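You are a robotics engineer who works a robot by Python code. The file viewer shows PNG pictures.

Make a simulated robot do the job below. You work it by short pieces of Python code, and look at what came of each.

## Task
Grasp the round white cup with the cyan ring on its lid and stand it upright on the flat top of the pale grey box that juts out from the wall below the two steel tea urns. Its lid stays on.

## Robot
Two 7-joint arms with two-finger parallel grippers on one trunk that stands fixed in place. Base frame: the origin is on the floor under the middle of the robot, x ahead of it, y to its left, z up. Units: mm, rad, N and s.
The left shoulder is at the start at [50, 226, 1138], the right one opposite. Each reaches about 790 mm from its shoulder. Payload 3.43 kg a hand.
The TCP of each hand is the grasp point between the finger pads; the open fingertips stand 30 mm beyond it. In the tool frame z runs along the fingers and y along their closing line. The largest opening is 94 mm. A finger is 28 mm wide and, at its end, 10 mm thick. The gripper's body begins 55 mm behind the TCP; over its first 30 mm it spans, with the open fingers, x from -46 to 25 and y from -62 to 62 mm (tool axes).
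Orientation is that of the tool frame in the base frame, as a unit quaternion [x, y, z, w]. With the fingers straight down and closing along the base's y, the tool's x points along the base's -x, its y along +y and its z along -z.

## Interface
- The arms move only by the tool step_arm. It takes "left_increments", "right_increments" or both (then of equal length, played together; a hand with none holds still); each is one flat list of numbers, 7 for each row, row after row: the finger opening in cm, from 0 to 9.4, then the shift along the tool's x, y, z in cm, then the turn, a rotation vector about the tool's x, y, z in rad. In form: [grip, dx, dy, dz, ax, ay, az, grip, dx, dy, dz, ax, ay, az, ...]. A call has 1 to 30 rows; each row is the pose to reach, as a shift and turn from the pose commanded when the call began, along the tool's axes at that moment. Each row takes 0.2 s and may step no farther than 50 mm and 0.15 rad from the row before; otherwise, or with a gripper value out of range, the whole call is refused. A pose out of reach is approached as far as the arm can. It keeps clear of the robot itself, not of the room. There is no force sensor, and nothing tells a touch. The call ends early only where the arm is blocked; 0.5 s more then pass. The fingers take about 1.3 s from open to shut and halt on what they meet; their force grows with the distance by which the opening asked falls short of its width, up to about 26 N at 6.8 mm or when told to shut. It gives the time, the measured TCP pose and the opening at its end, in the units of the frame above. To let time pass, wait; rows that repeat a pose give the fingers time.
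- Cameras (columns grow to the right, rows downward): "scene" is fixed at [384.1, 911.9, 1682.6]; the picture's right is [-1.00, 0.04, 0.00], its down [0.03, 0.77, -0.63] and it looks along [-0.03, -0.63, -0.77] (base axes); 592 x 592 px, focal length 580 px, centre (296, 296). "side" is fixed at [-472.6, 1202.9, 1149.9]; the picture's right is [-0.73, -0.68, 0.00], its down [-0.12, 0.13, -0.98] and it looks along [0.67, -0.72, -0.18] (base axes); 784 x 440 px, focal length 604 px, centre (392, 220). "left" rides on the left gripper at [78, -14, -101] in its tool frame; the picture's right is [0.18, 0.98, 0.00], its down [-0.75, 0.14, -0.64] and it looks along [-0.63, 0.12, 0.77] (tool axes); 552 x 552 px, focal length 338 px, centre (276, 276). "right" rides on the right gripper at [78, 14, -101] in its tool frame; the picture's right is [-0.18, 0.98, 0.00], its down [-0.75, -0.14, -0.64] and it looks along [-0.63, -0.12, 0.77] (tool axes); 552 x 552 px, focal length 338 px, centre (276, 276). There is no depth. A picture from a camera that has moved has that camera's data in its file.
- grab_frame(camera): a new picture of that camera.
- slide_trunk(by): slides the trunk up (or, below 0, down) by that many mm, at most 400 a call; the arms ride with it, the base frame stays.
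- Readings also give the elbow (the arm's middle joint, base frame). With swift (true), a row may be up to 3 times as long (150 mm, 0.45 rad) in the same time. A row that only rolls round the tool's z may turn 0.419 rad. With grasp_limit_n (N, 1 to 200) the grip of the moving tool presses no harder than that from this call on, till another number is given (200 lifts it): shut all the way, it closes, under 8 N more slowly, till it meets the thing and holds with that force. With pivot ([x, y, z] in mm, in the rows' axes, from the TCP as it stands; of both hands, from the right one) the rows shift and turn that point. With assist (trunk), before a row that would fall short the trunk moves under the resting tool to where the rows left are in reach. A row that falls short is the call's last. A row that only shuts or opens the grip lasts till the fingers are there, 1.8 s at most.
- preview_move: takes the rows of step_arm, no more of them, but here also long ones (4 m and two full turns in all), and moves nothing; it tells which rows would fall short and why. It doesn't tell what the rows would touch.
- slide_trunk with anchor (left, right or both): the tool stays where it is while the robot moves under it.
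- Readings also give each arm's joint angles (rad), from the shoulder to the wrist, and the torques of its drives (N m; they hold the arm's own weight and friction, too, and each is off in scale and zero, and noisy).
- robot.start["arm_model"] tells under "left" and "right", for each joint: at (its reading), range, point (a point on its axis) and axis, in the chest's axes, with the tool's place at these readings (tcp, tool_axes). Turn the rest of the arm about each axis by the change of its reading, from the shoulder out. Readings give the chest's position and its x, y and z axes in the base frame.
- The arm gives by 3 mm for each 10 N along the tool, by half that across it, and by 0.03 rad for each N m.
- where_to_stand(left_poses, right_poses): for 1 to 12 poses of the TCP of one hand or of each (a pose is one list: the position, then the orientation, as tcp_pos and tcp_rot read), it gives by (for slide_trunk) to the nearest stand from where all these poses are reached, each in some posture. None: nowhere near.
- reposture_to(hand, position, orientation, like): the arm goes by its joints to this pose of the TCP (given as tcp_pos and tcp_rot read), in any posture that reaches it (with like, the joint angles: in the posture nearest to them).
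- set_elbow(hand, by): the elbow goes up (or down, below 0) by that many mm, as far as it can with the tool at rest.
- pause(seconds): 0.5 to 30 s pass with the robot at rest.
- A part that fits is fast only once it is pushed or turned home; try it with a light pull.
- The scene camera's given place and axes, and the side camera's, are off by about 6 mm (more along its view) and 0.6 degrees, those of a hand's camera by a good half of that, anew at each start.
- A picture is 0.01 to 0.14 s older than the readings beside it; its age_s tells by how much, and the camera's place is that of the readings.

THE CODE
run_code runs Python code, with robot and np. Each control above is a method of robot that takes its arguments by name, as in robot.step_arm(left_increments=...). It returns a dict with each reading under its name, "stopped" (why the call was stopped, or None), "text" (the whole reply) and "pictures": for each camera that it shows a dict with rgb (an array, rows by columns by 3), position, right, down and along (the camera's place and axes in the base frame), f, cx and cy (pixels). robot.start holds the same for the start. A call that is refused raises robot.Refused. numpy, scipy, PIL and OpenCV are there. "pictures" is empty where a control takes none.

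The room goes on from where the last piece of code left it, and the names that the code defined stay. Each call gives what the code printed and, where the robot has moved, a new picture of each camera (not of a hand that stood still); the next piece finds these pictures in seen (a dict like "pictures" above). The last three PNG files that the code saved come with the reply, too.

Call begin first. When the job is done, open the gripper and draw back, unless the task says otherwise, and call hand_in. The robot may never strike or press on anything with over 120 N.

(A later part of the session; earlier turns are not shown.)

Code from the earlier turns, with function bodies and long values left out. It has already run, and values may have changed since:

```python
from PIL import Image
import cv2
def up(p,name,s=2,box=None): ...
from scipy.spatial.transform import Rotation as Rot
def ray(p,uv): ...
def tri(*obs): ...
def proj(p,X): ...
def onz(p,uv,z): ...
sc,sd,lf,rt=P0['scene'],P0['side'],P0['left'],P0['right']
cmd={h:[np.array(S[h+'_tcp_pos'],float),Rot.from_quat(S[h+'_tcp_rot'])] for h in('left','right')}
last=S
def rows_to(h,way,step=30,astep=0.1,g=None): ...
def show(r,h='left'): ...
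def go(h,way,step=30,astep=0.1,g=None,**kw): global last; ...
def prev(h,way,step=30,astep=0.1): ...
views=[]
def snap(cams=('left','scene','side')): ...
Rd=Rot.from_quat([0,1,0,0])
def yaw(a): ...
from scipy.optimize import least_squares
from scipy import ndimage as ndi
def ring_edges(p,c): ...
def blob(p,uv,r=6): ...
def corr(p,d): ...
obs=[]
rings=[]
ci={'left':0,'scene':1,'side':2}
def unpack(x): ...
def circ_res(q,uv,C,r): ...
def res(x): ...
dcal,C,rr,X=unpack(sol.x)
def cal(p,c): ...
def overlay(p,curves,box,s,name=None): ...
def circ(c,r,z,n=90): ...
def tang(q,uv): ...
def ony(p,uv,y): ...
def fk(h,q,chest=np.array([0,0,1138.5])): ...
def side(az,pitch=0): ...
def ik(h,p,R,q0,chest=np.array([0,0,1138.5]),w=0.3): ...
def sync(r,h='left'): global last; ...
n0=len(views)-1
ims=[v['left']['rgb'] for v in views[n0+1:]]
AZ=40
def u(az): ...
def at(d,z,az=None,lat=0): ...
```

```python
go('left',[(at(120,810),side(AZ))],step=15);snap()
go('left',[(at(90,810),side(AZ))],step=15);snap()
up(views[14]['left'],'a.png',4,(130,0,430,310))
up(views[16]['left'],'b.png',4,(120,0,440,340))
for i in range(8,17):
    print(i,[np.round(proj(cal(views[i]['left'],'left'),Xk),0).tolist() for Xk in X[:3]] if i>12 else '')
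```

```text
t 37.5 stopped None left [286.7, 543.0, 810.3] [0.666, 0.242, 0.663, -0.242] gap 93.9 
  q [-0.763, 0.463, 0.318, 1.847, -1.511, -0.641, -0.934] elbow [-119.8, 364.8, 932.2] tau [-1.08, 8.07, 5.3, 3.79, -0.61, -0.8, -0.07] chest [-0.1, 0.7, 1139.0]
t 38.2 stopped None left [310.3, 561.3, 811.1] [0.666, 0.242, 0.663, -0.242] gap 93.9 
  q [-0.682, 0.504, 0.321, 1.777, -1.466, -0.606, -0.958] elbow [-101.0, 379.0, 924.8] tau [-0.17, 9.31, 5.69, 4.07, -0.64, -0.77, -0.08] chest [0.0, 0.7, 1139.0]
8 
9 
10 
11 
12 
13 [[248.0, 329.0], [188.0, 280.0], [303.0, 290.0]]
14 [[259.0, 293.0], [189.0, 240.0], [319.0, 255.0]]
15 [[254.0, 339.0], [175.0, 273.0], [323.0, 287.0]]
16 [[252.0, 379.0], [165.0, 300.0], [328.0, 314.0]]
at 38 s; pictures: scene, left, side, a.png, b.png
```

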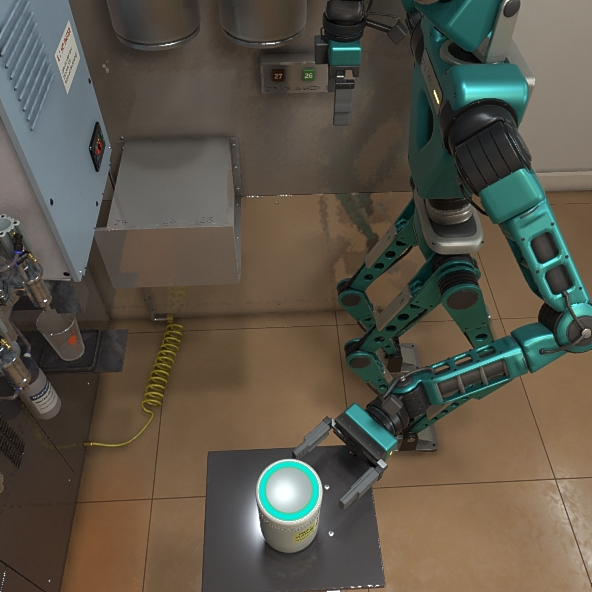

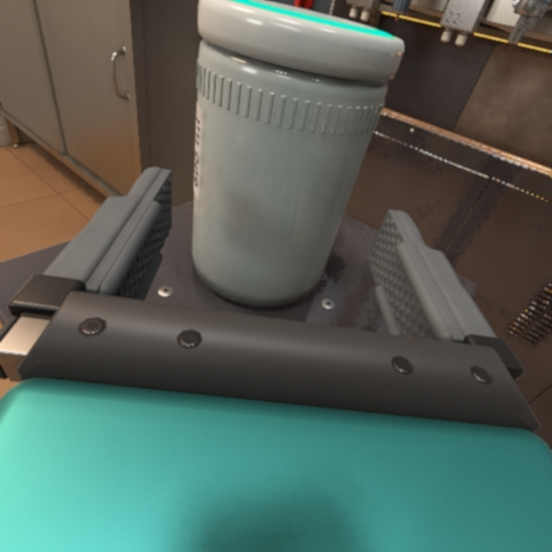

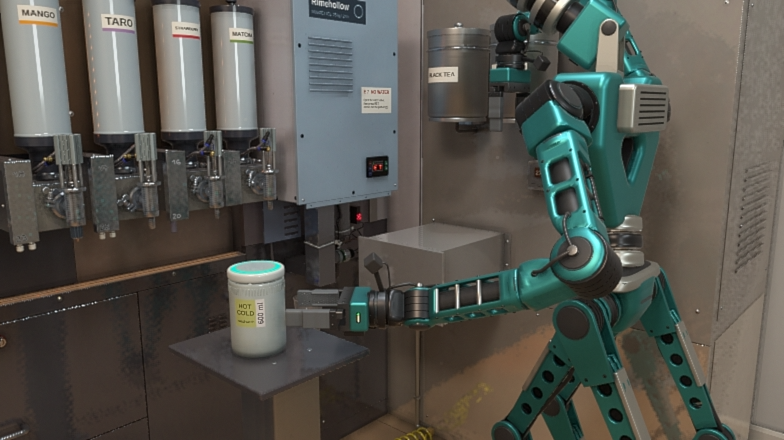

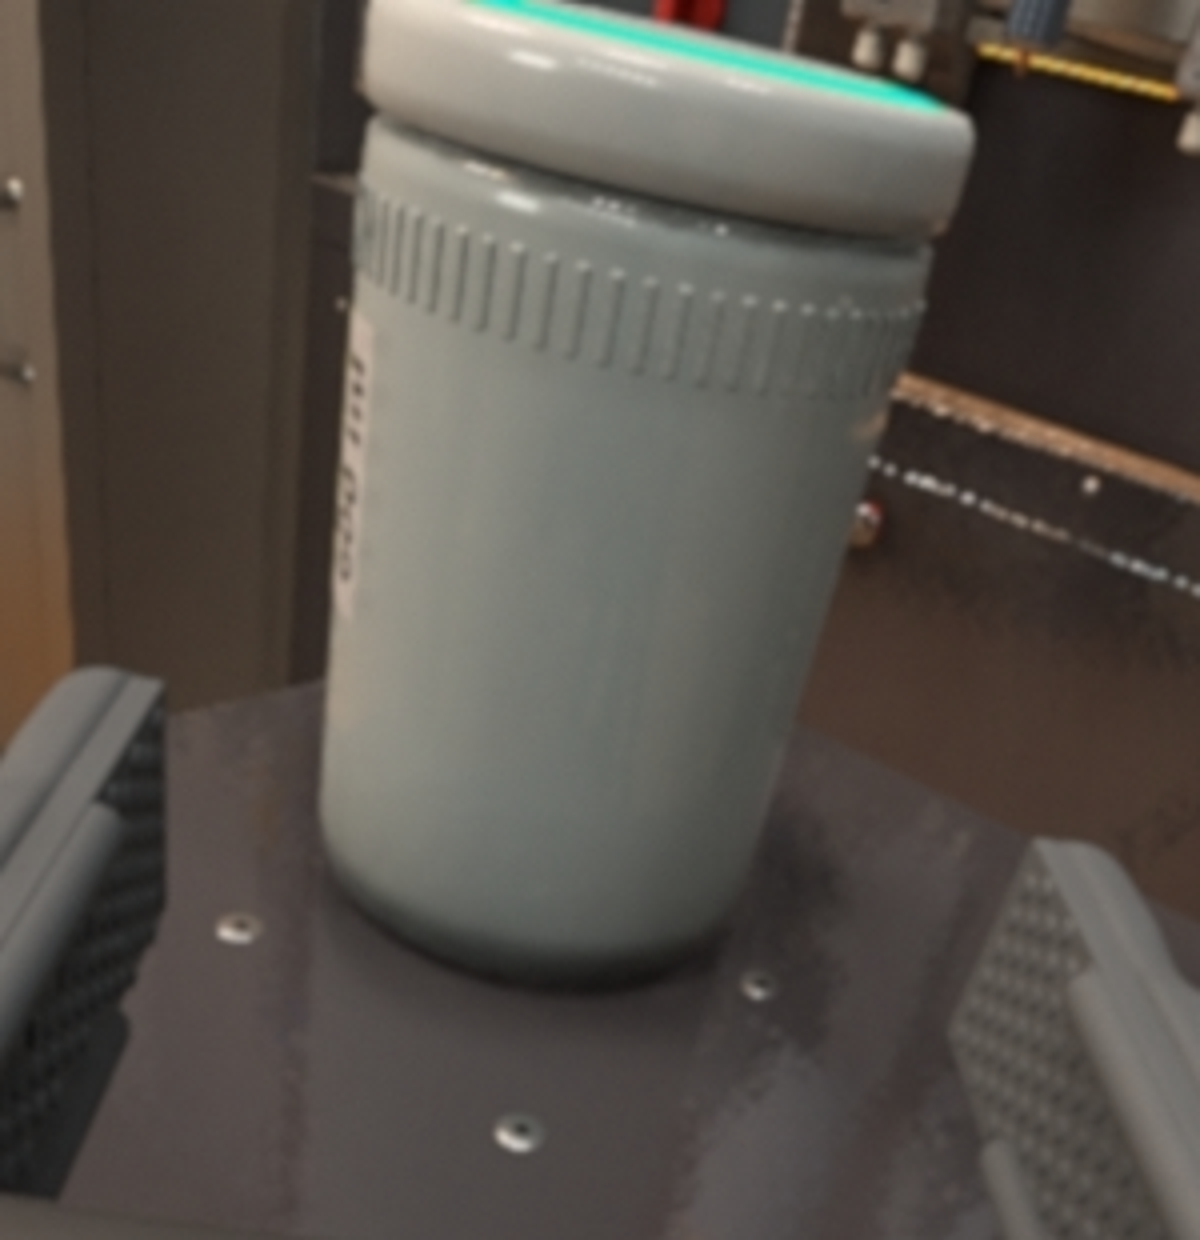

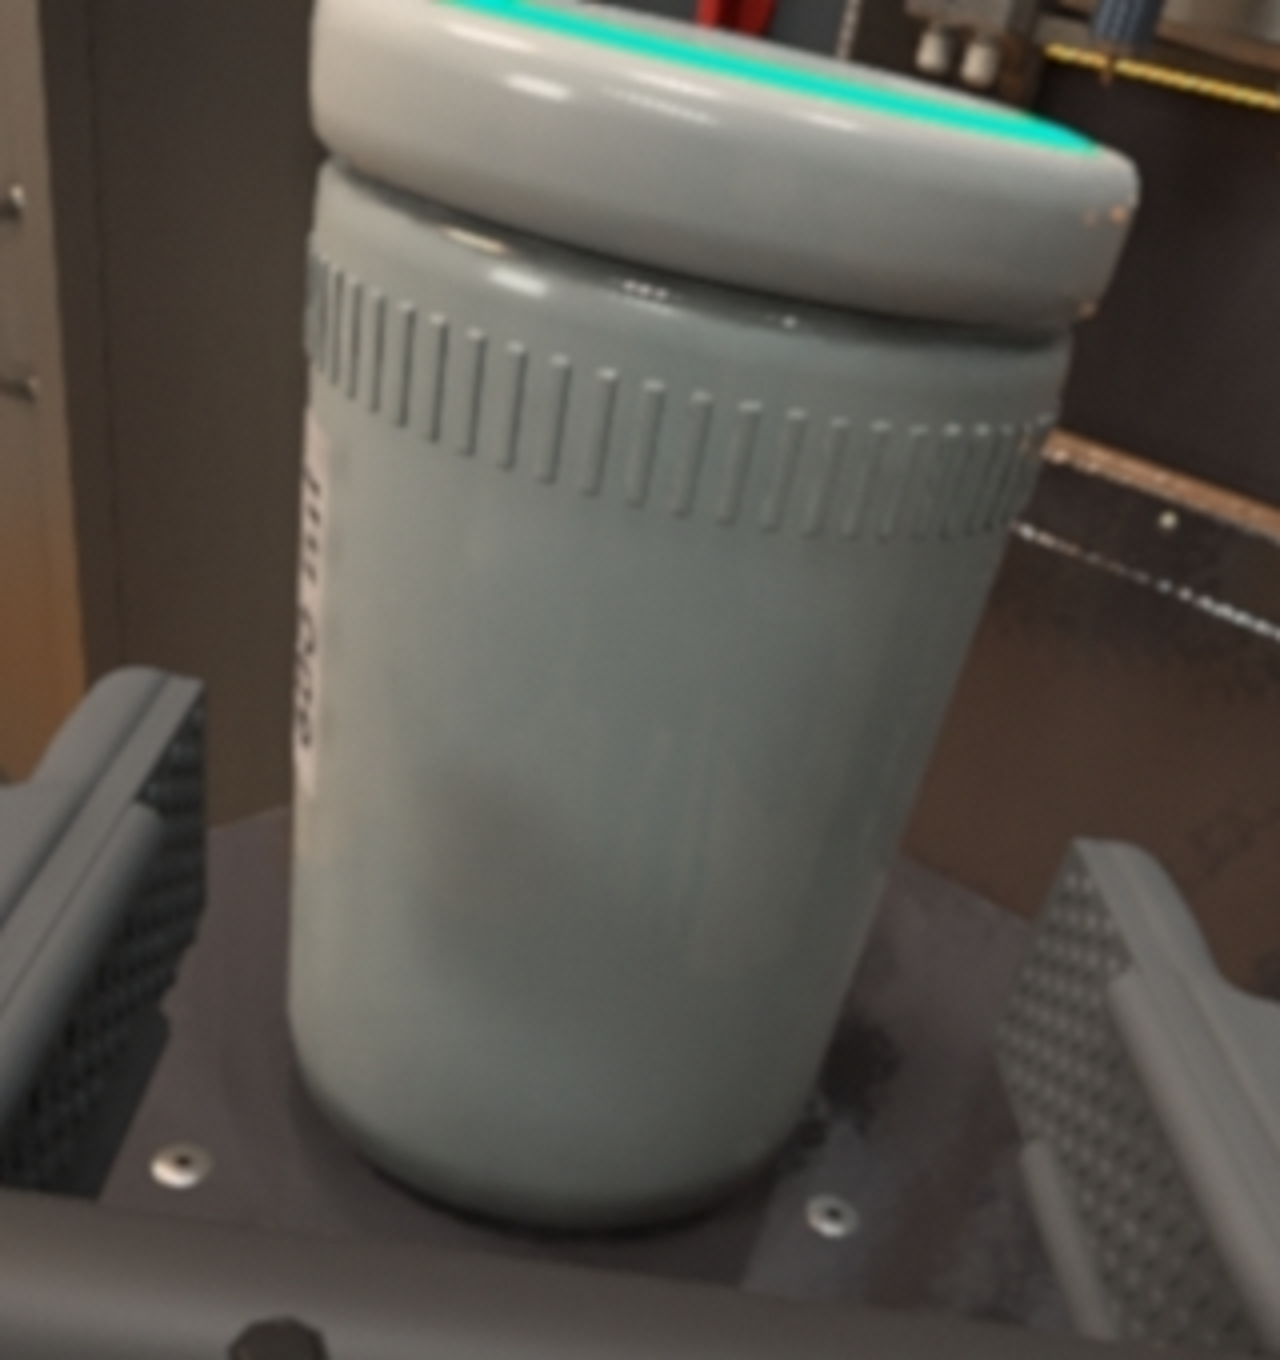

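```python
obs2=[]
def vi(p):
    for i,v in enumerate(views):
        if v['left'] is p: return i
for c,p,k,uv in obs: obs2.append((c,vi(p) if c=='left' else -1,p,k,uv,0.7 if k<3 else 1.0))
def add(i,k,uv,s=0.7,ref=False,r=6):
    p=views[i]['left'];uv=np.array(uv,float)
    if ref:
        b=blob(p,uv,r)
        if b is not None and np.linalg.norm(b-uv)<3: uv=b
    obs2.append(('left',i,p,k,uv,s))
add(14,0,(130+518/4,1133/4));add(14,1,(130+239/4,928/4));add(14,2,(130+757/4,986/4))
add(16,1,(120+181/4,1165/4));add(16,2,(120+832/4,1215/4))
for i,k,uv in[(13,1,(188,274)),(13,2,(303,284)),(15,1,(175,265)),(15,2,(323,279))]:
    b=blob(views[i]['left'],uv,9);print(i,k,b);add(i,k,b,1.0)
# 9 rivet,10 flange screw,11 '25',12 '26',13 '27',14 cabinet screw,15 back -x corner
for i,d in{9:{9:(489,212),10:(701,336.5),11:(514,401),12:(419,344),13:(320,282),14:(412,73),15:(701,317)},
           10:{9:(429,210),10:(669,346),11:(454,463),12:(332,388),14:(305,45),15:(670,324)},
           11:{9:(534,189),10:(796,380),12:(444,454),13:(314,342),14:(446,51),15:(800,356)},
           12:{9:(411,276),14:(103,62)}}.items():
    for k,uv in d.items(): add(i,k,np.array(uv)/1.5,1.0)
add(8,9,(452.5,197.5),1);add(8,14,(423.5,126),1);add(8,7,(314,208.5),1)
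for c,p,k,uv in[('scene',sc,11,(60+587/4,882/4)),('scene',sc,12,(60+438/4,886/4)),('scene',sc,13,(60+244/4,890/4)),('scene',sc,10,(60+696/4,582/4)),('side',sd,10,(330+711/4,100+565/4)),('side',sd,14,(330+261/4,100+341/4)),('scene',sc,14,(60+198/4,591/4)),('scene',sc,15,(60+678/4,553/4)),('side',sd,15,(330+693/4,100+533/4))]:
    obs2.append((c,-1,p,k,np.array(uv),0.8))
def lin(p): return ((p['rgb']/255.)**2.2)
def sil(p,c,Cc,r,zs,gam=2.2):
    # sub-pixel outline points of the upright cylinder
    q=cal(p,c);o=q['position'];d=Cc[:2]-o[:2];L=np.linalg.norm(d);a=np.arctan2(d[1],d[0]);b=np.arccos(r/L)
    im=((p['rgb']/255.)**gam).mean(2);out=[]
    for sg in(1,-1):
        t=Cc[:2]+r*np.array([np.cos(a+np.pi-sg*b),np.sin(a+np.pi-sg*b)])
        for z in zs:
            uv=proj(q,[*t,z]);tv=proj(q,[*t,z+1])-uv;tv/=np.linalg.norm(tv);n=np.array([tv[1],-tv[0]])
            if n@(uv-proj(q,[*Cc[:2],z]))<0:n=-n
            s=np.arange(-8,8.01,0.1);pr=np.mean([ndi.map_coordinates(im,[(uv[1]+k*tv[1]+s*n[1])-.5,(uv[0]+k*tv[0]+s*n[0])-.5],order=3,prefilter=True) for k in(-1.5,0,1.5)],0)
            g=-np.gradient(pr);k=25+np.argmax(g[25:-25]);w=np.clip(g[k-15:k+16],0,None)**2
            if pr[k-22]/pr[k+22]<1.5: continue
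            out.append((sg,z,uv+n*(w*s[k-15:k+16]).sum()/w.sum()))
    return out
sils=[]
for i in(1,3,5,6,13,14,15,16):
    s_=sil(views[i]['left'],'left',C,46.5,np.arange(750,821,7))
    sils.append((i,views[i]['left'],np.array([x[2] for x in s_]),np.array([x[0] for x in s_])))
NV=len(views);NP=16
X1=np.vstack([X,[(490,-360,740),(540,-60,765),(620,-60,765),(730,-60,765),(735,-120,915),(500,-360,765)]])
def unp(x):
    return x[:18].reshape(3,6),x[18:21],x[21:24],x[24:24+3*NP].reshape(-1,3),x[24+3*NP:].reshape(-1,6)
def silres(q,uv,Cc):
    D=np.array(q['along'])+np.outer((uv[:,0]-q['cx'])/q['f'],q['right'])+np.outer((uv[:,1]-q['cy'])/q['f'],q['down'])
    n=np.c_[-D[:,1],D[:,0]];n/=np.linalg.norm(n,axis=1)[:,None]
    return n@(q['position'][:2]-Cc[:2])
def res2(x):
    d,Cc,rr,XX,e=unp(x);out=[];cache={}
    def cam(c,i,p):
        if (c,i) not in cache: cache[c,i]=corr(p,d[ci[c]]+(e[i] if i>=0 else 0))
        return cache[c,i]
    for c,i,p,k,uv,s in obs2: out+=list((proj(cam(c,i,p),XX[k])-uv)/s)
    for c,p,i_,o_ in rings:
        q=cam(c,vi(p) if c=='left' else -1,p);w=0.1 if c=='side' else 0.3
        out+=list(circ_res(q,i_,Cc,rr[0])*w)+list(circ_res(q,o_,Cc,rr[1])*w)
    for i,p,uv,sg in sils: out+=list((np.abs(silres(cam('left',i,p),uv,Cc))-rr[2])/0.8)
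    out+=list(d[0,:3]/3)+list(d[0,3:]/0.006)
    for j in(1,2): out+=list(d[j,:3]/np.array([5,5,9]))+list(d[j,3:]/0.01)
    out+=list((e[:,:3]/0.5).ravel())+list((e[:,3:]/0.002).ravel())
    out+=[(XX[0,2]-XX[1,2])/.2,(XX[0,2]-XX[2,2])/.2,(XX[11,2]-XX[12,2])/.3,(XX[13,2]-XX[12,2])/.3]
    return np.array(out)
x0=np.r_[dcal.ravel(),C,rr[:2],46.5,X1.ravel(),np.zeros(6*NV)]
sol=least_squares(res2,x0,loss='soft_l1',x_scale='jac',max_nfev=15);dcal,C,rr,X2,ev=unp(sol.x)
print(dcal,C,rr,'\n',X2,np.sqrt(np.mean(sol.fun**2)))
print('sd',np.sqrt(np.diag(np.linalg.inv(sol.jac.T@sol.jac)))[:24+3*NP].round(2))
print(ev)
for i,p,uv,sg in sils:
    s_=silres(corr(p,dcal[0]+ev[i]),uv,C);print(i,s_[sg>0].round(1),s_[sg<0].round(1))
```

```text
13 1 [189.409 272.637]
13 2 [304.446 283.957]
15 1 [175.129 264.062]
15 2 [323.361 278.517]
[[ -1.56    3.049   0.522   0.007  -0.002  -0.004]
 [ -3.566   0.612 -14.327  -0.008   0.009   0.002]
 [ -0.554   0.813  -4.107  -0.008   0.007   0.004]] [378.219 619.616 877.352] [33.351 41.874 46.641] 
 [[ 311.349  562.193  725.223]
 [ 311.514  638.093  725.354]
 [ 387.453  561.714  725.188]
 [ 237.011  488.466  723.019]
 [ 514.77   489.003  724.539]
 [ 236.433  717.93   725.84 ]
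 [ 477.146  -35.644  765.409]
 [ 790.439  -36.029  768.793]
 [ 479.204  -42.559  556.329]
 [ 772.247 -370.405  772.043]
 [ 481.207 -364.452  744.248]
 [ 539.416  -58.101  765.059]
 [ 624.422  -55.846  765.104]
 [ 734.94   -56.617  765.142]
 [ 730.949 -128.807  918.765]
 [ 492.09  -360.46   765.352]] 0.46759753398815657
sd [0.59 1.13 1.43 0.   0.   0.   3.47 3.39 2.89 0.   0.   0.   3.82 4.14 5.89 0.   0.   0.01 0.67 0.4  1.33 0.18 0.2  0.19 0.8  0.56 1.59 0.81 0.56
 1.59 0.83 0.55 1.6  1.02 0.91 1.99 1.78 1.08 3.31 1.16 1.04 2.23 2.67 5.1  4.26 6.01 6.23 5.68 3.04 5.21 4.75 3.81 6.2  3.   1.54 5.12 2.7  1.53
 3.12 2.61 1.83 2.6  2.6  2.72 2.58 2.6  1.95 1.74 1.13 1.6  5.43 2.67]
[[ 0.103 -0.011 -0.171  0.     0.    -0.   ]
 [ 0.153 -0.672 -0.215  0.002  0.     0.   ]
 [ 0.216 -0.154  0.026 -0.     0.001 -0.   ]
 [-0.077 -0.174  0.34   0.    -0.    -0.   ]
 [ 0.247  0.028 -0.138 -0.     0.001 -0.001]
 [ 0.042 -0.107  0.18  -0.    -0.    -0.001]
 [-0.624  0.064 -0.079 -0.    -0.002 -0.001]
 [ 0.    -0.    -0.    -0.    -0.    -0.   ]
 [-0.047  0.242  0.081 -0.003 -0.001  0.   ]
 [-0.242  0.344  0.064 -0.002 -0.003 -0.   ]
 [-0.124  0.024  0.042 -0.    -0.002 -0.   ]
 [-0.134  0.151  0.205 -0.001 -0.001 -0.001]
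 [-0.098 -0.019 -0.156 -0.    -0.    -0.   ]
 [-0.066  1.064 -0.165 -0.006 -0.     0.   ]
 [ 0.135  2.187  0.176 -0.011  0.001  0.001]
 [ 0.366  2.28  -0.187 -0.008  0.001  0.   ]
 [ 0.664  2.622  0.095 -0.009  0.002  0.002]]
1 [46.6 46.7 46.8 46.8 42.6 47.  46.7 46.7 46.2 46.6 46.8] [-46.3 -46.5 -46.7 -46.6 -46.5 -46.5 -46.4 -46.5 -46.5 -46.5 -46.6]
3 [46.8 46.7 46.8 46.9 46.8 47.  47.1 46.9 47.  46.6 46.8] [-46.4 -46.5 -46.5 -46.7 -46.6 -46.6 -46.6 -46.6 -46.7 -46.7 -46.7]
5 [46.9 46.8 46.8 46.8 46.7 46.6 46.6 46.7 46.7 46.7 46.5] [-46.5 -46.5 -46.5 -46.6 -46.6 -46.6 -46.7 -46.7 -46.8 -46.8 -46.7]
6 [46.5 46.6 46.7 46.8 46.9 46.7 46.8 46.9 46.8 46.9 47.1] [-46.5 -46.6 -46.6 -46.6 -46.5 -46.5 -46.5 -46.6 -46.6 -46.6 -46.6]
13 [46.1 46.2 46.3 46.3 46.4 46.1 46.9 46.8 46.9 46.6 47. ] [-46.1 -46.3 -46.4 -46.6 -46.7 -46.9 -46.6 -46.5 -46.5 -46.4]
14 [46.7 46.8 46.7 46.8 46.8 46.6 47.3 47.3 47.4 47.  47.3] [-46.8 -46.9 -46.9 -46.7 -46.7 -46.5 -50.9]
15 [46.3 46.5 46.4 46.5 46.4 46.3 47.  46.9 44.4 46.7 47. ] [-46.3 -46.4 -46.6 -46.5 -46.6 -46.4 -46.4 -46.4 -46.3]
16 [46.7 46.8 46.8 46.7 46.8 46.8 47.5 47.2 47.2 47.3] [-46.8 -46.8 -46.6 -46.7 -46.7 -46.6 -46.4 -46.4]
at 38 s; pictures: none, as the robot has not moved
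```

```python
def toolcam(v,e=0):
    # the hand camera, in the tool's frame
    r=v['r'];p=v['left'];Rt=Rot.from_quat(r['left_tcp_rot']);q=dict(p)
    q['position']=Rt.inv().apply(np.array(p['position'])-r['left_tcp_pos'])
    for k in('right','down','along'): q[k]=Rt.inv().apply(p[k])
    return q
tcs=[toolcam(v) for v in views]
TC0=dict(tcs[-1])
for k in('position','right','down','along'): TC0[k]=np.mean([t[k] for t in tcs],0);print(k,TC0[k],np.std([t[k] for t in tcs],0))
TC=corr(TC0,dcal[0])
avg=np.mean([v['left']['rgb'].astype(float) for v in views],0).astype(np.uint8)
def line(a,b,n=30): return np.linspace(a,b,n)
cur=[]
for y in(-47,47):
    cur+=[(line((14,y,30),(-14,y,30),15),(255,0,0)),(line((14,y,30),(14,y,-40),36),(255,255,0)),(line((-14,y,30),(-14,y,-20),26),(0,255,0))]
T=dict(TC);T['rgb']=views[16]['left']['rgb']
a=overlay(T,cur,(90,150,200,320),7);b=overlay(T,cur,(350,190,460,360),7)
Image.fromarray(np.hstack([a,b])).save('a.png')
T['rgb']=np.clip(views[7]['left']['rgb']*1.6,0,255).astype(np.uint8)
a=overlay(T,[],(90,150,200,320),7);b=overlay(T,[],(350,190,460,360),7)
Image.fromarray(np.hstack([a,b])).save('b.png')
def onplane(q,uv,ax,val):
    o,d=ray(q,uv);return (o+d*(val-o[ax])/d[ax]).round(2)
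for uv in[(171,171),(171.5,228),(389.5,210),(368.5,258)]: print(uv,onplane(TC,uv,2,30))
```

```text
position [  77.24   -14.421 -100.739] [1.219 0.924 1.241]
right [ 0.184  0.983 -0.001] [0.001 0.    0.001]
down [-0.754  0.14  -0.642] [0.001 0.002 0.001]
along [-0.631  0.119  0.767] [0.001 0.001 0.001]
(171, 171) [ 12.96 -47.45  30.  ]
(171.5, 228) [-14.25 -47.45  30.  ]
(389.5, 210) [12.91 46.09 30.  ]
(368.5, 258) [-13.51  46.37  30.  ]
at 38 s; pictures: a.png, b.png
```

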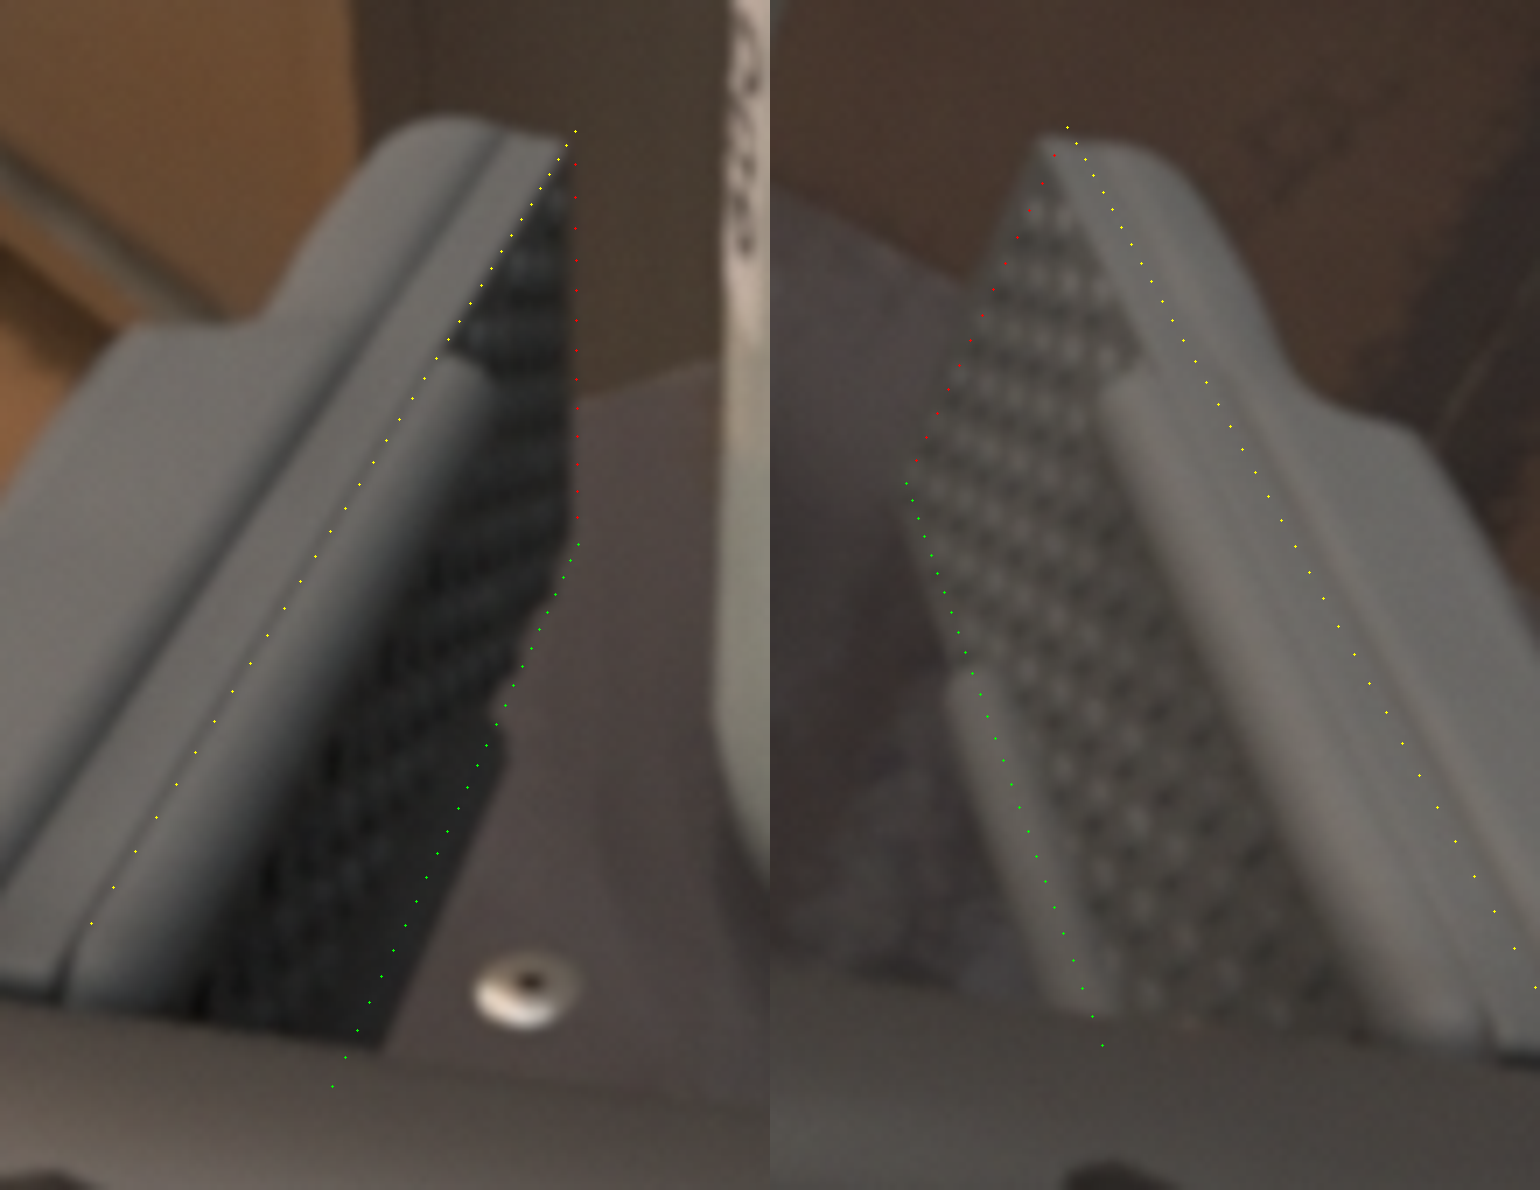

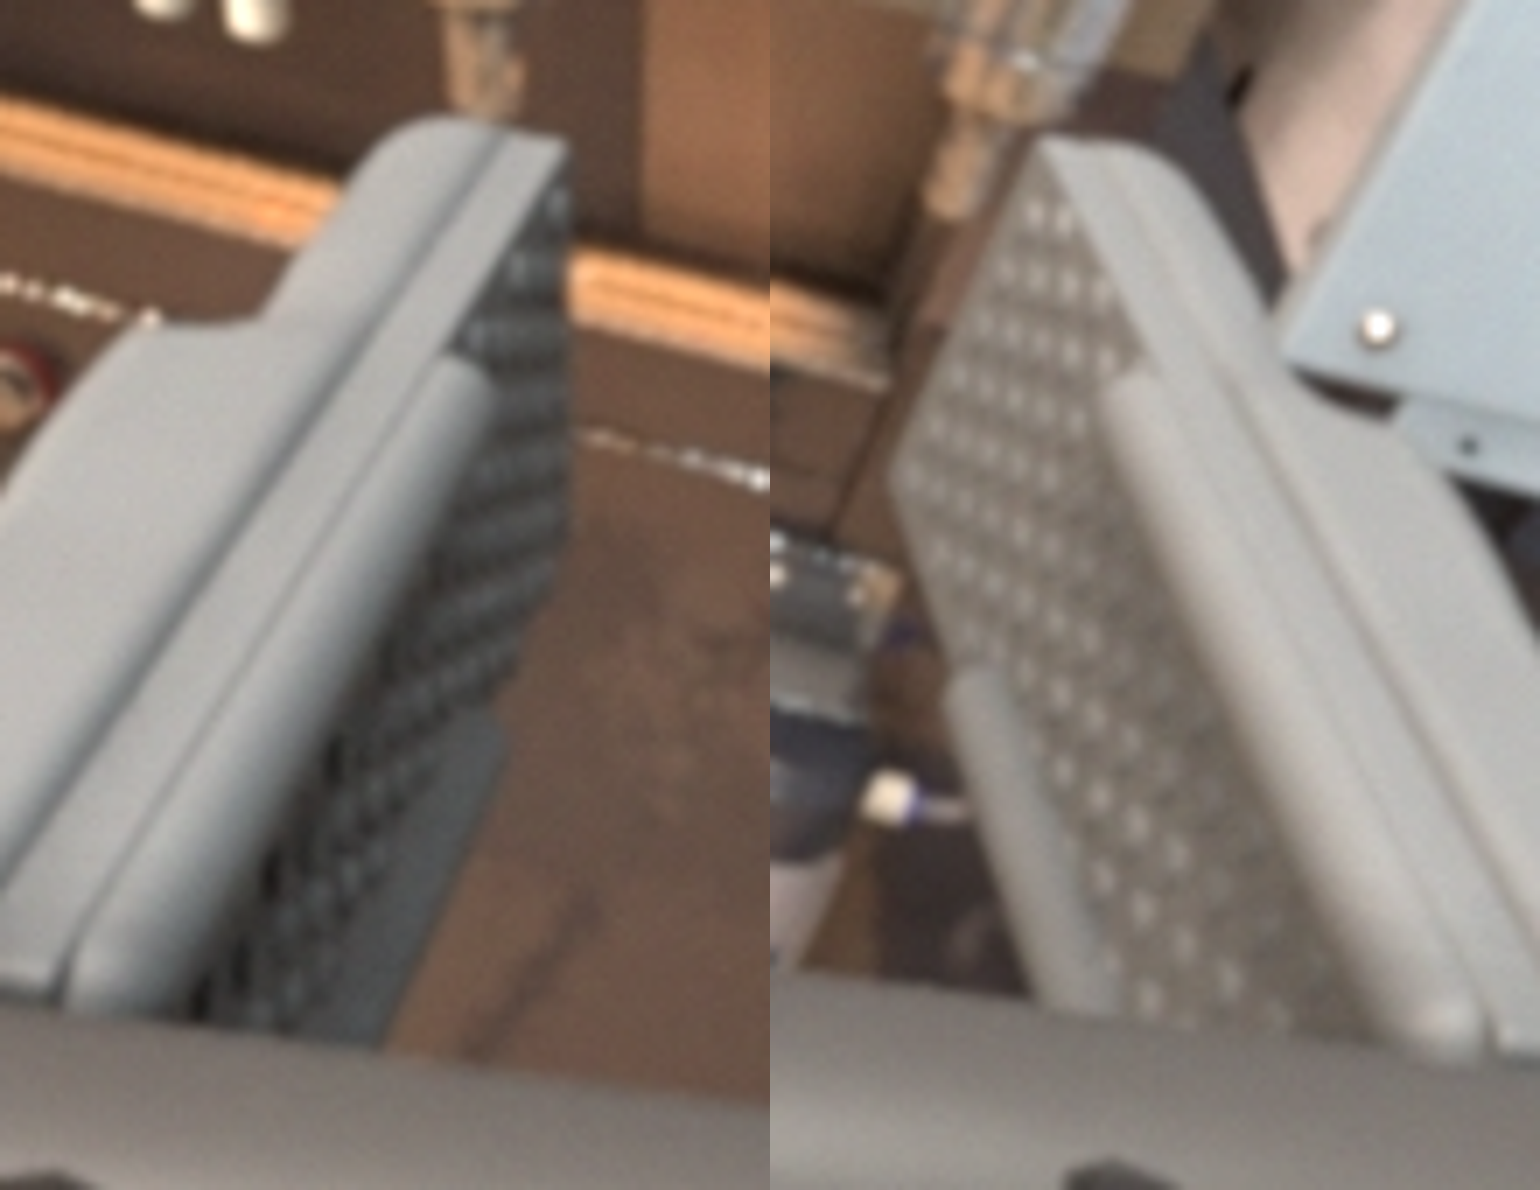

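```python
for i,t in enumerate(tcs):
    B=np.array([t['right'],t['down'],t['along']]).T;B0=np.array([TC0['right'],TC0['down'],TC0['along']]).T
    r=views[i]['r'];pf,Rf,_=fk('left',r['left_joint angles'],np.array(r['chest position']))
    Rt=Rot.from_quat(r['left_tcp_rot'])
    print(i,t['position'],Rot.from_matrix(B@B0.T).as_rotvec()*1000,'| fk-read',(pf-r['left_tcp_pos']).round(1),((Rf*Rt.inv()).as_rotvec()*1000).round(1))
r=robot.grab_frame(camera='left');print(r['text']);print({k:v for k,v in r['pictures']['left'].items() if k!='rgb'});print({k:v for k,v in views[16]['left'].items() if k!='rgb'})
for uv in[(90+443/7,150+352/7),(90+497/7,150+385/7),(90+507/7,150+735/7),(350+(1143-770)/7,190+370/7),(350+(1100-770)/7,190+390/7),(350+(945-770)/7,190+690/7)]:
    print(uv,[onplane(TC,uv,0,x).tolist() for x in((13,11) if uv[1]<250 and uv[0]>300 or uv[1]<220 else (-13,-11))])
```

```text
0 [ 78.204 -13.8   -98.057] [0.924 0.63  0.772] | fk-read [-0.   0.4 -0.6] [-2.   2.  -0.5]
1 [ 77.301 -14.499 -99.426] [0.298 0.528 1.563] | fk-read [ 0.2  0.6 -0.3] [1.  0.6 0.2]
2 [ 78.5   -15.8   -99.969] [ 0.313  1.268 -0.564] | fk-read [-0.2 -0.6  0. ] [-0.1  1.9  1.3]
3 [  78.     -15.    -100.056] [-1.197 -0.387  0.122] | fk-read [ 0.8 -0.   0.2] [ 0.6  0.4 -0.7]
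4 [ 78.996 -15.889 -99.778] [0.553 1.417 1.633] | fk-read [-0.3 -0.9 -0.6] [-1.1  0.6 -0.2]
5 [  78.525  -14.706 -100.986] [-1.505  0.673  0.818] | fk-read [-0.1 -0.1 -0.4] [ 0.6 -2.8 -1.6]
6 [ 79.172 -13.892 -99.336] [ 0.315 -0.921 -2.09 ] | fk-read [ 0.1  0.2 -0.3] [ 0.  -0.2  0.7]
7 [  76.755  -14.266 -102.503] [-0.017 -0.229 -0.417] | fk-read [-0.1 -0.9 -0.3] [-1.3 -0.3 -1.5]
8 [  76.855  -12.817 -102.018] [ 2.689  1.279 -2.939] | fk-read [-1.  -0.4 -0.3] [-2.9  1.9  0.8]
9 [  77.599  -13.773 -101.154] [-1.399 -1.392 -0.59 ] | fk-read [ 0.8  0.3 -0. ] [-0.7  0.9 -2.3]
10 [  76.456  -13.088 -101.176] [ 1.155 -0.454  0.265] | fk-read [ 0.3  0.  -0.4] [ 0.7  0.5 -0.7]
11 [  77.558  -13.311 -100.325] [-1.77  -1.353  0.539] | fk-read [-0.1 -1.  -0.5] [ 0.4  0.8 -3.7]
12 [  76.44   -15.602 -100.136] [-3.161 -0.645  2.206] | fk-read [ 1.5 -0.2 -0.3] [-0.5 -0.9 -2.2]
13 [  76.218  -14.126 -100.999] [-1.484 -0.824  0.534] | fk-read [ 0.2  0.5 -0.5] [-0.3  1.4 -2.1]
14 [  76.257  -14.597 -102.656] [ 1.71  -0.059  0.097] | fk-read [-0.5  1.  -0.2] [0.9 1.8 1.5]
15 [  75.776  -14.23  -101.4  ] [0.55  1.593 0.15 ] | fk-read [-0.2  0.3 -0.3] [ 0.3 -1.4  0.6]
16 [  74.469  -15.756 -102.592] [ 2.024 -1.126 -2.1  ] | fk-read [-0.5  0.5 -1.4] [ 0.2 -1.   0.3]
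taken
{'position': array([221.9, 507.5, 886. ]), 'right': array([ 0.634, -0.751,  0.184]), 'down': array([-0.403, -0.524, -0.75 ]), 'along': array([ 0.66 ,  0.401, -0.635]), 'f': 338.5, 'cx': 276.0, 'cy': 276.0, 'age_s': 0.028}
{'position': array([221.9, 507.5, 886. ]), 'right': array([ 0.634, -0.751,  0.184]), 'down': array([-0.403, -0.524, -0.75 ]), 'along': array([ 0.66 ,  0.401, -0.635]), 'f': 338.5, 'cx': 276.0, 'cy': 276.0, 'age_s': 0.028}
(153.28571428571428, 200.28571428571428) [[13.0, -47.39, 4.47], [11.0, -48.43, 7.95]]
(161.0, 205.0) [[13.0, -44.19, 2.18], [11.0, -45.12, 5.59]]
(162.42857142857144, 255.0) [[-13.0, -45.79, 7.91], [-11.0, -45.1, 5.39]]
(403.2857142857143, 242.85714285714286) [[13.0, 44.48, 3.89], [11.0, 46.43, 7.36]]
(397.14285714285717, 245.71428571428572) [[13.0, 41.21, 1.11], [11.0, 43.06, 4.48]]
(375.0, 288.57142857142856) [[-13.0, 44.03, 6.66], [-11.0, 42.67, 4.16]]
at 38 s; pictures: none, as the robot has not moved
```

```python
def edge(im,uv,tv,n,rad=9,sign=-1):
    s=np.arange(-rad-2.5,rad+2.51,0.1)
    pr=np.mean([ndi.map_coordinates(im,[(uv[1]+k*tv[1]+s*n[1])-.5,(uv[0]+k*tv[0]+s*n[0])-.5],order=3,prefilter=False) for k in(-2,-1,0,1,2)],0)
    g=sign*np.gradient(pr);k=25+np.argmax(g[25:-25]);w=np.clip(g[k-15:k+16],0,None)**2
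    return uv+n*(w*s[k-15:k+16]).sum()/w.sum(),pr[k-22]/pr[k+22]
def cup_in_tool(p,guess,xs,R=46.64,name=None,rad=9):
    # tool frame: x is up. guess=(y,z) of the axis
    im=ndi.spline_filter(((p['rgb']/255.)**1.6).mean(2));o=TC['position'][1:]
    d=np.array(guess)-o;L=np.linalg.norm(d);a=np.arctan2(d[1],d[0]);b=np.arccos(R/L);ang={};pts=[]
    for sg in(1,-1):
        t=np.array(guess)+R*np.array([np.cos(a+np.pi-sg*b),np.sin(a+np.pi-sg*b)]);A=[]
        for x in xs:
            uv=proj(TC,[x,*t]);tv=proj(TC,[x+1,*t])-uv;tv/=np.linalg.norm(tv);n=np.array([tv[1],-tv[0]])
            if n@(uv-proj(TC,[x,*guess]))<0:n=-n
            e,ct=edge(im,uv,tv,n,rad)
            if ct<1.25: continue
            _,D=ray(TC,e);A.append((x,np.arctan2(D[2],D[1])));pts.append(e)
        ang[sg]=np.array(A)
    fit={}
    for sg,A in ang.items():
        k=np.abs(A[:,1]-np.median(A[:,1]))<0.006;fit[sg]=np.median(A[k,1])
        print('   side',sg,A[:,0].astype(int).tolist(),((A[:,1]-fit[sg])*L).round(1).tolist())
    half=abs(fit[1]-fit[-1])/2;mid=(fit[1]+fit[-1])/2;Ld=R/np.sin(half)
    c=o+Ld*np.array([np.cos(mid),np.sin(mid)])
    print('  cup axis in tool (y,z)',c.round(2),' half angle',round(half,4))
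    if name:
        im2=np.array(Image.fromarray(p['rgb']).crop((90,0,470,340)).resize((1140,1020),Image.BICUBIC))
        for e in pts: cv2.circle(im2,(int((e[0]-90)*3),int(e[1]*3)),2,(255,0,0),-1)
        Image.fromarray(im2).save(name)
    return c,half
for i,d in((14,160),(15,120),(16,90)): cup_in_tool(views[i]['left'],(0,d),np.arange(-50,21,7))
ZG=797
go('left',[(at(85,ZG),side(AZ)),(at(62,ZG),side(AZ))],step=8);v=snap()
c,h=cup_in_tool(v['left'],(0,62),np.arange(-40,31,7),name='a.png')
```

```text
side 1 [-50, -43, -36, -29, -22, -15, -8, -1, 6, 13, 20] [-0.4, -0.4, -0.3, -0.2, -0.3, 0.2, 0.0, 0.4, 0.2, 0.3, 0.2]
   side -1 [-50, -43, -36, -22, -15, -8, -1, 6, 13, 20] [-0.1, -0.1, -0.2, 0.1, -0.0, 0.0, 0.0, 0.0, -1.7, -4.2]
  cup axis in tool (y,z) [ -0.21 162.19]  half angle 0.177
   side 1 [-50, -43, -36, -29, -22, -15, -8, -1, 6, 13, 20] [-0.4, -0.5, -0.3, -0.3, -0.2, 0.2, 0.0, 0.2, 0.2, 0.1, 0.2]
   side -1 [-50, -43, -36, -29, -15, -8, -1, 6, 13, 20] [0.0, -0.1, -0.2, -0.2, -0.2, -0.0, 0.1, 0.1, 0.1, 0.1]
  cup axis in tool (y,z) [ -1.33 122.26]  half angle 0.2088
   side 1 [-50, -43, -36, -29, -22, -15, -8, -1, 6, 13, 20] [-0.5, -0.4, -0.5, -0.3, -0.3, 0.3, 0.0, 0.0, 0.2, 0.1, 0.0]
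   side -1 [-50, -43, -36, -29, -22, -15, -8, -1, 6, 13, 20] [-0.1, 0.1, 0.0, -0.0, -0.1, -0.1, -0.0, 0.0, 0.1, 0.1, 0.0]
  cup axis in tool (y,z) [-1.64 92.77]  half angle 0.2408
t 39.6 stopped None left [330.1, 578.3, 797.4] [0.666, 0.242, 0.663, -0.242] gap 93.9 
  q [-0.586, 0.543, 0.29, 1.653, -1.497, -0.586, -0.902] elbow [-74.7, 386.1, 913.8] tau [-0.11, 10.32, 5.75, 3.8, -0.57, -0.86, -0.04] chest [0.0, 0.7, 1139.0]
   side 1 [-40, -33, -26, -19, -12, -5, 2, 9, 16, 23, 30] [-0.3, -0.3, -0.2, -0.1, -0.1, 0.4, 0.4, -1.4, 0.1, 0.4, 0.5]
   side -1 [-40, -33, -26, 16, 23, 30] [-0.0, 0.0, -0.2, 0.0, -0.0, 0.0]
  cup axis in tool (y,z) [-1.14 65.56]  half angle 0.2805
at 40 s; pictures: scene, left, side, a.png
```

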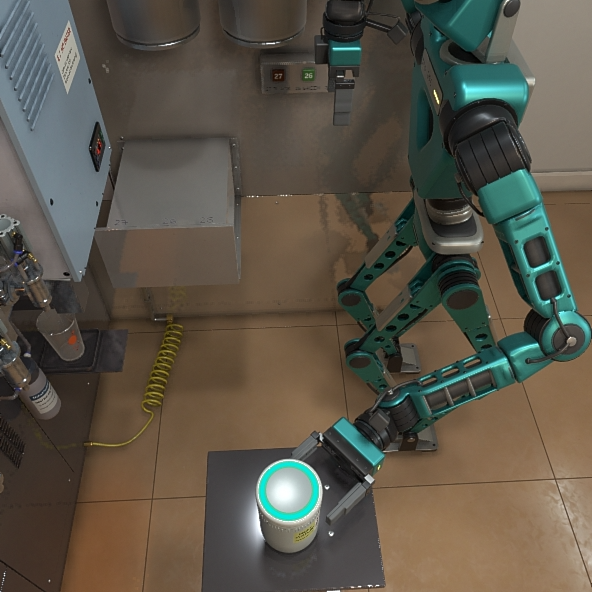

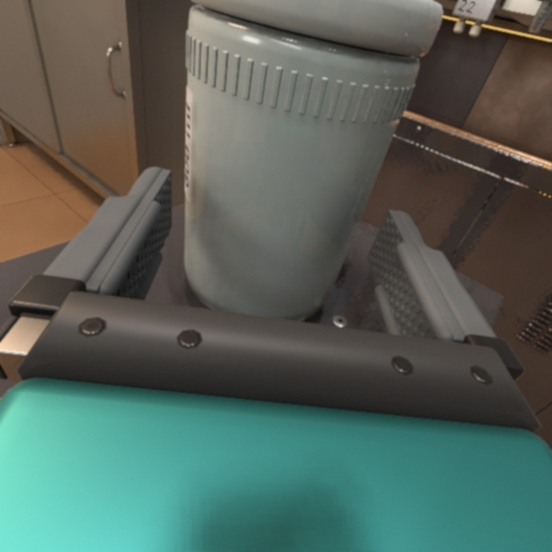

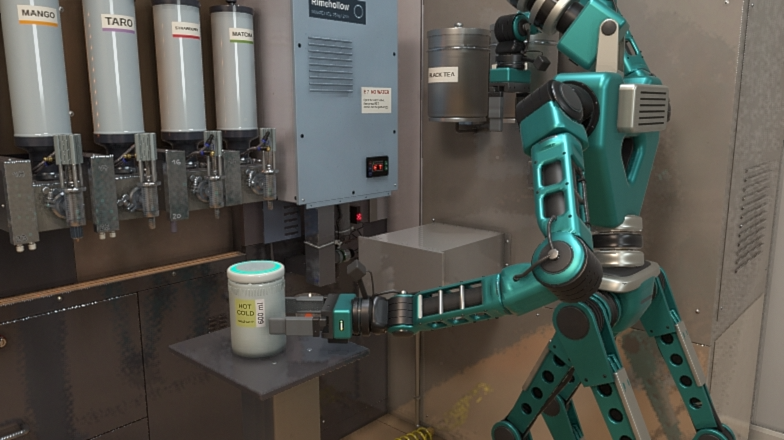

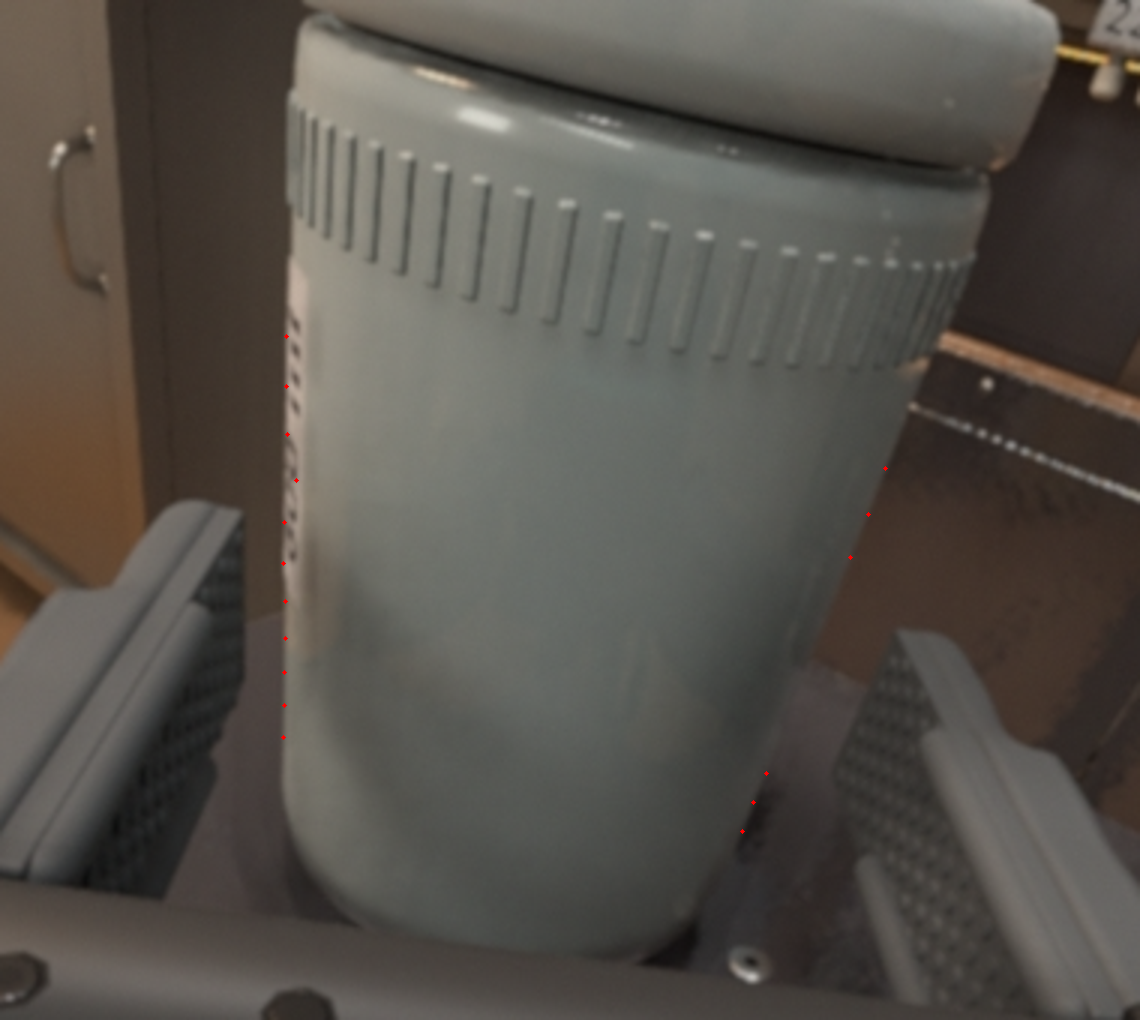

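```python
LAT=-0.4
go('left',[(at(44,ZG,lat=LAT),side(AZ))],step=4);v=snap()
c,h=cup_in_tool(v['left'],(-0.6,46.5),np.arange(-40,36,5),name='a.png',rad=3)
```

```text
t 40.8 stopped None left [343.5, 591.5, 796.9] [0.666, 0.242, 0.663, -0.242] gap 93.9 
  q [-0.534, 0.567, 0.286, 1.602, -1.485, -0.565, -0.902] elbow [-60.5, 392.6, 911.4] tau [0.87, 10.66, 5.47, 3.68, -0.56, -0.85, -0.07] chest [0.1, 0.7, 1139.0]
code18:6: RuntimeWarning: invalid value encountered in divide
  return uv+n*(w*s[k-15:k+16]).sum()/w.sum(),pr[k-22]/pr[k+22]
   side 1 [-40, -35, -30, 0, 5, 10, 15, 20, 25, 30, 35] [-0.5, -0.3, -0.3, -1.6, -1.3, -0.0, 0.0, 0.2, 0.2, -1.3, 0.1]
   side -1 [-40, -35, -30, -10, -5, 0, 10, 15, 20, 25, 30, 35] [-0.4, 0.2, 0.0, -2.7, -2.6, -2.6, -2.6, 0.6, -0.0, 0.1, -0.0, -0.0]
  cup axis in tool (y,z) [-0.95 47.26]  half angle 0.3156
at 41 s; pictures: scene, left, side, a.png
```

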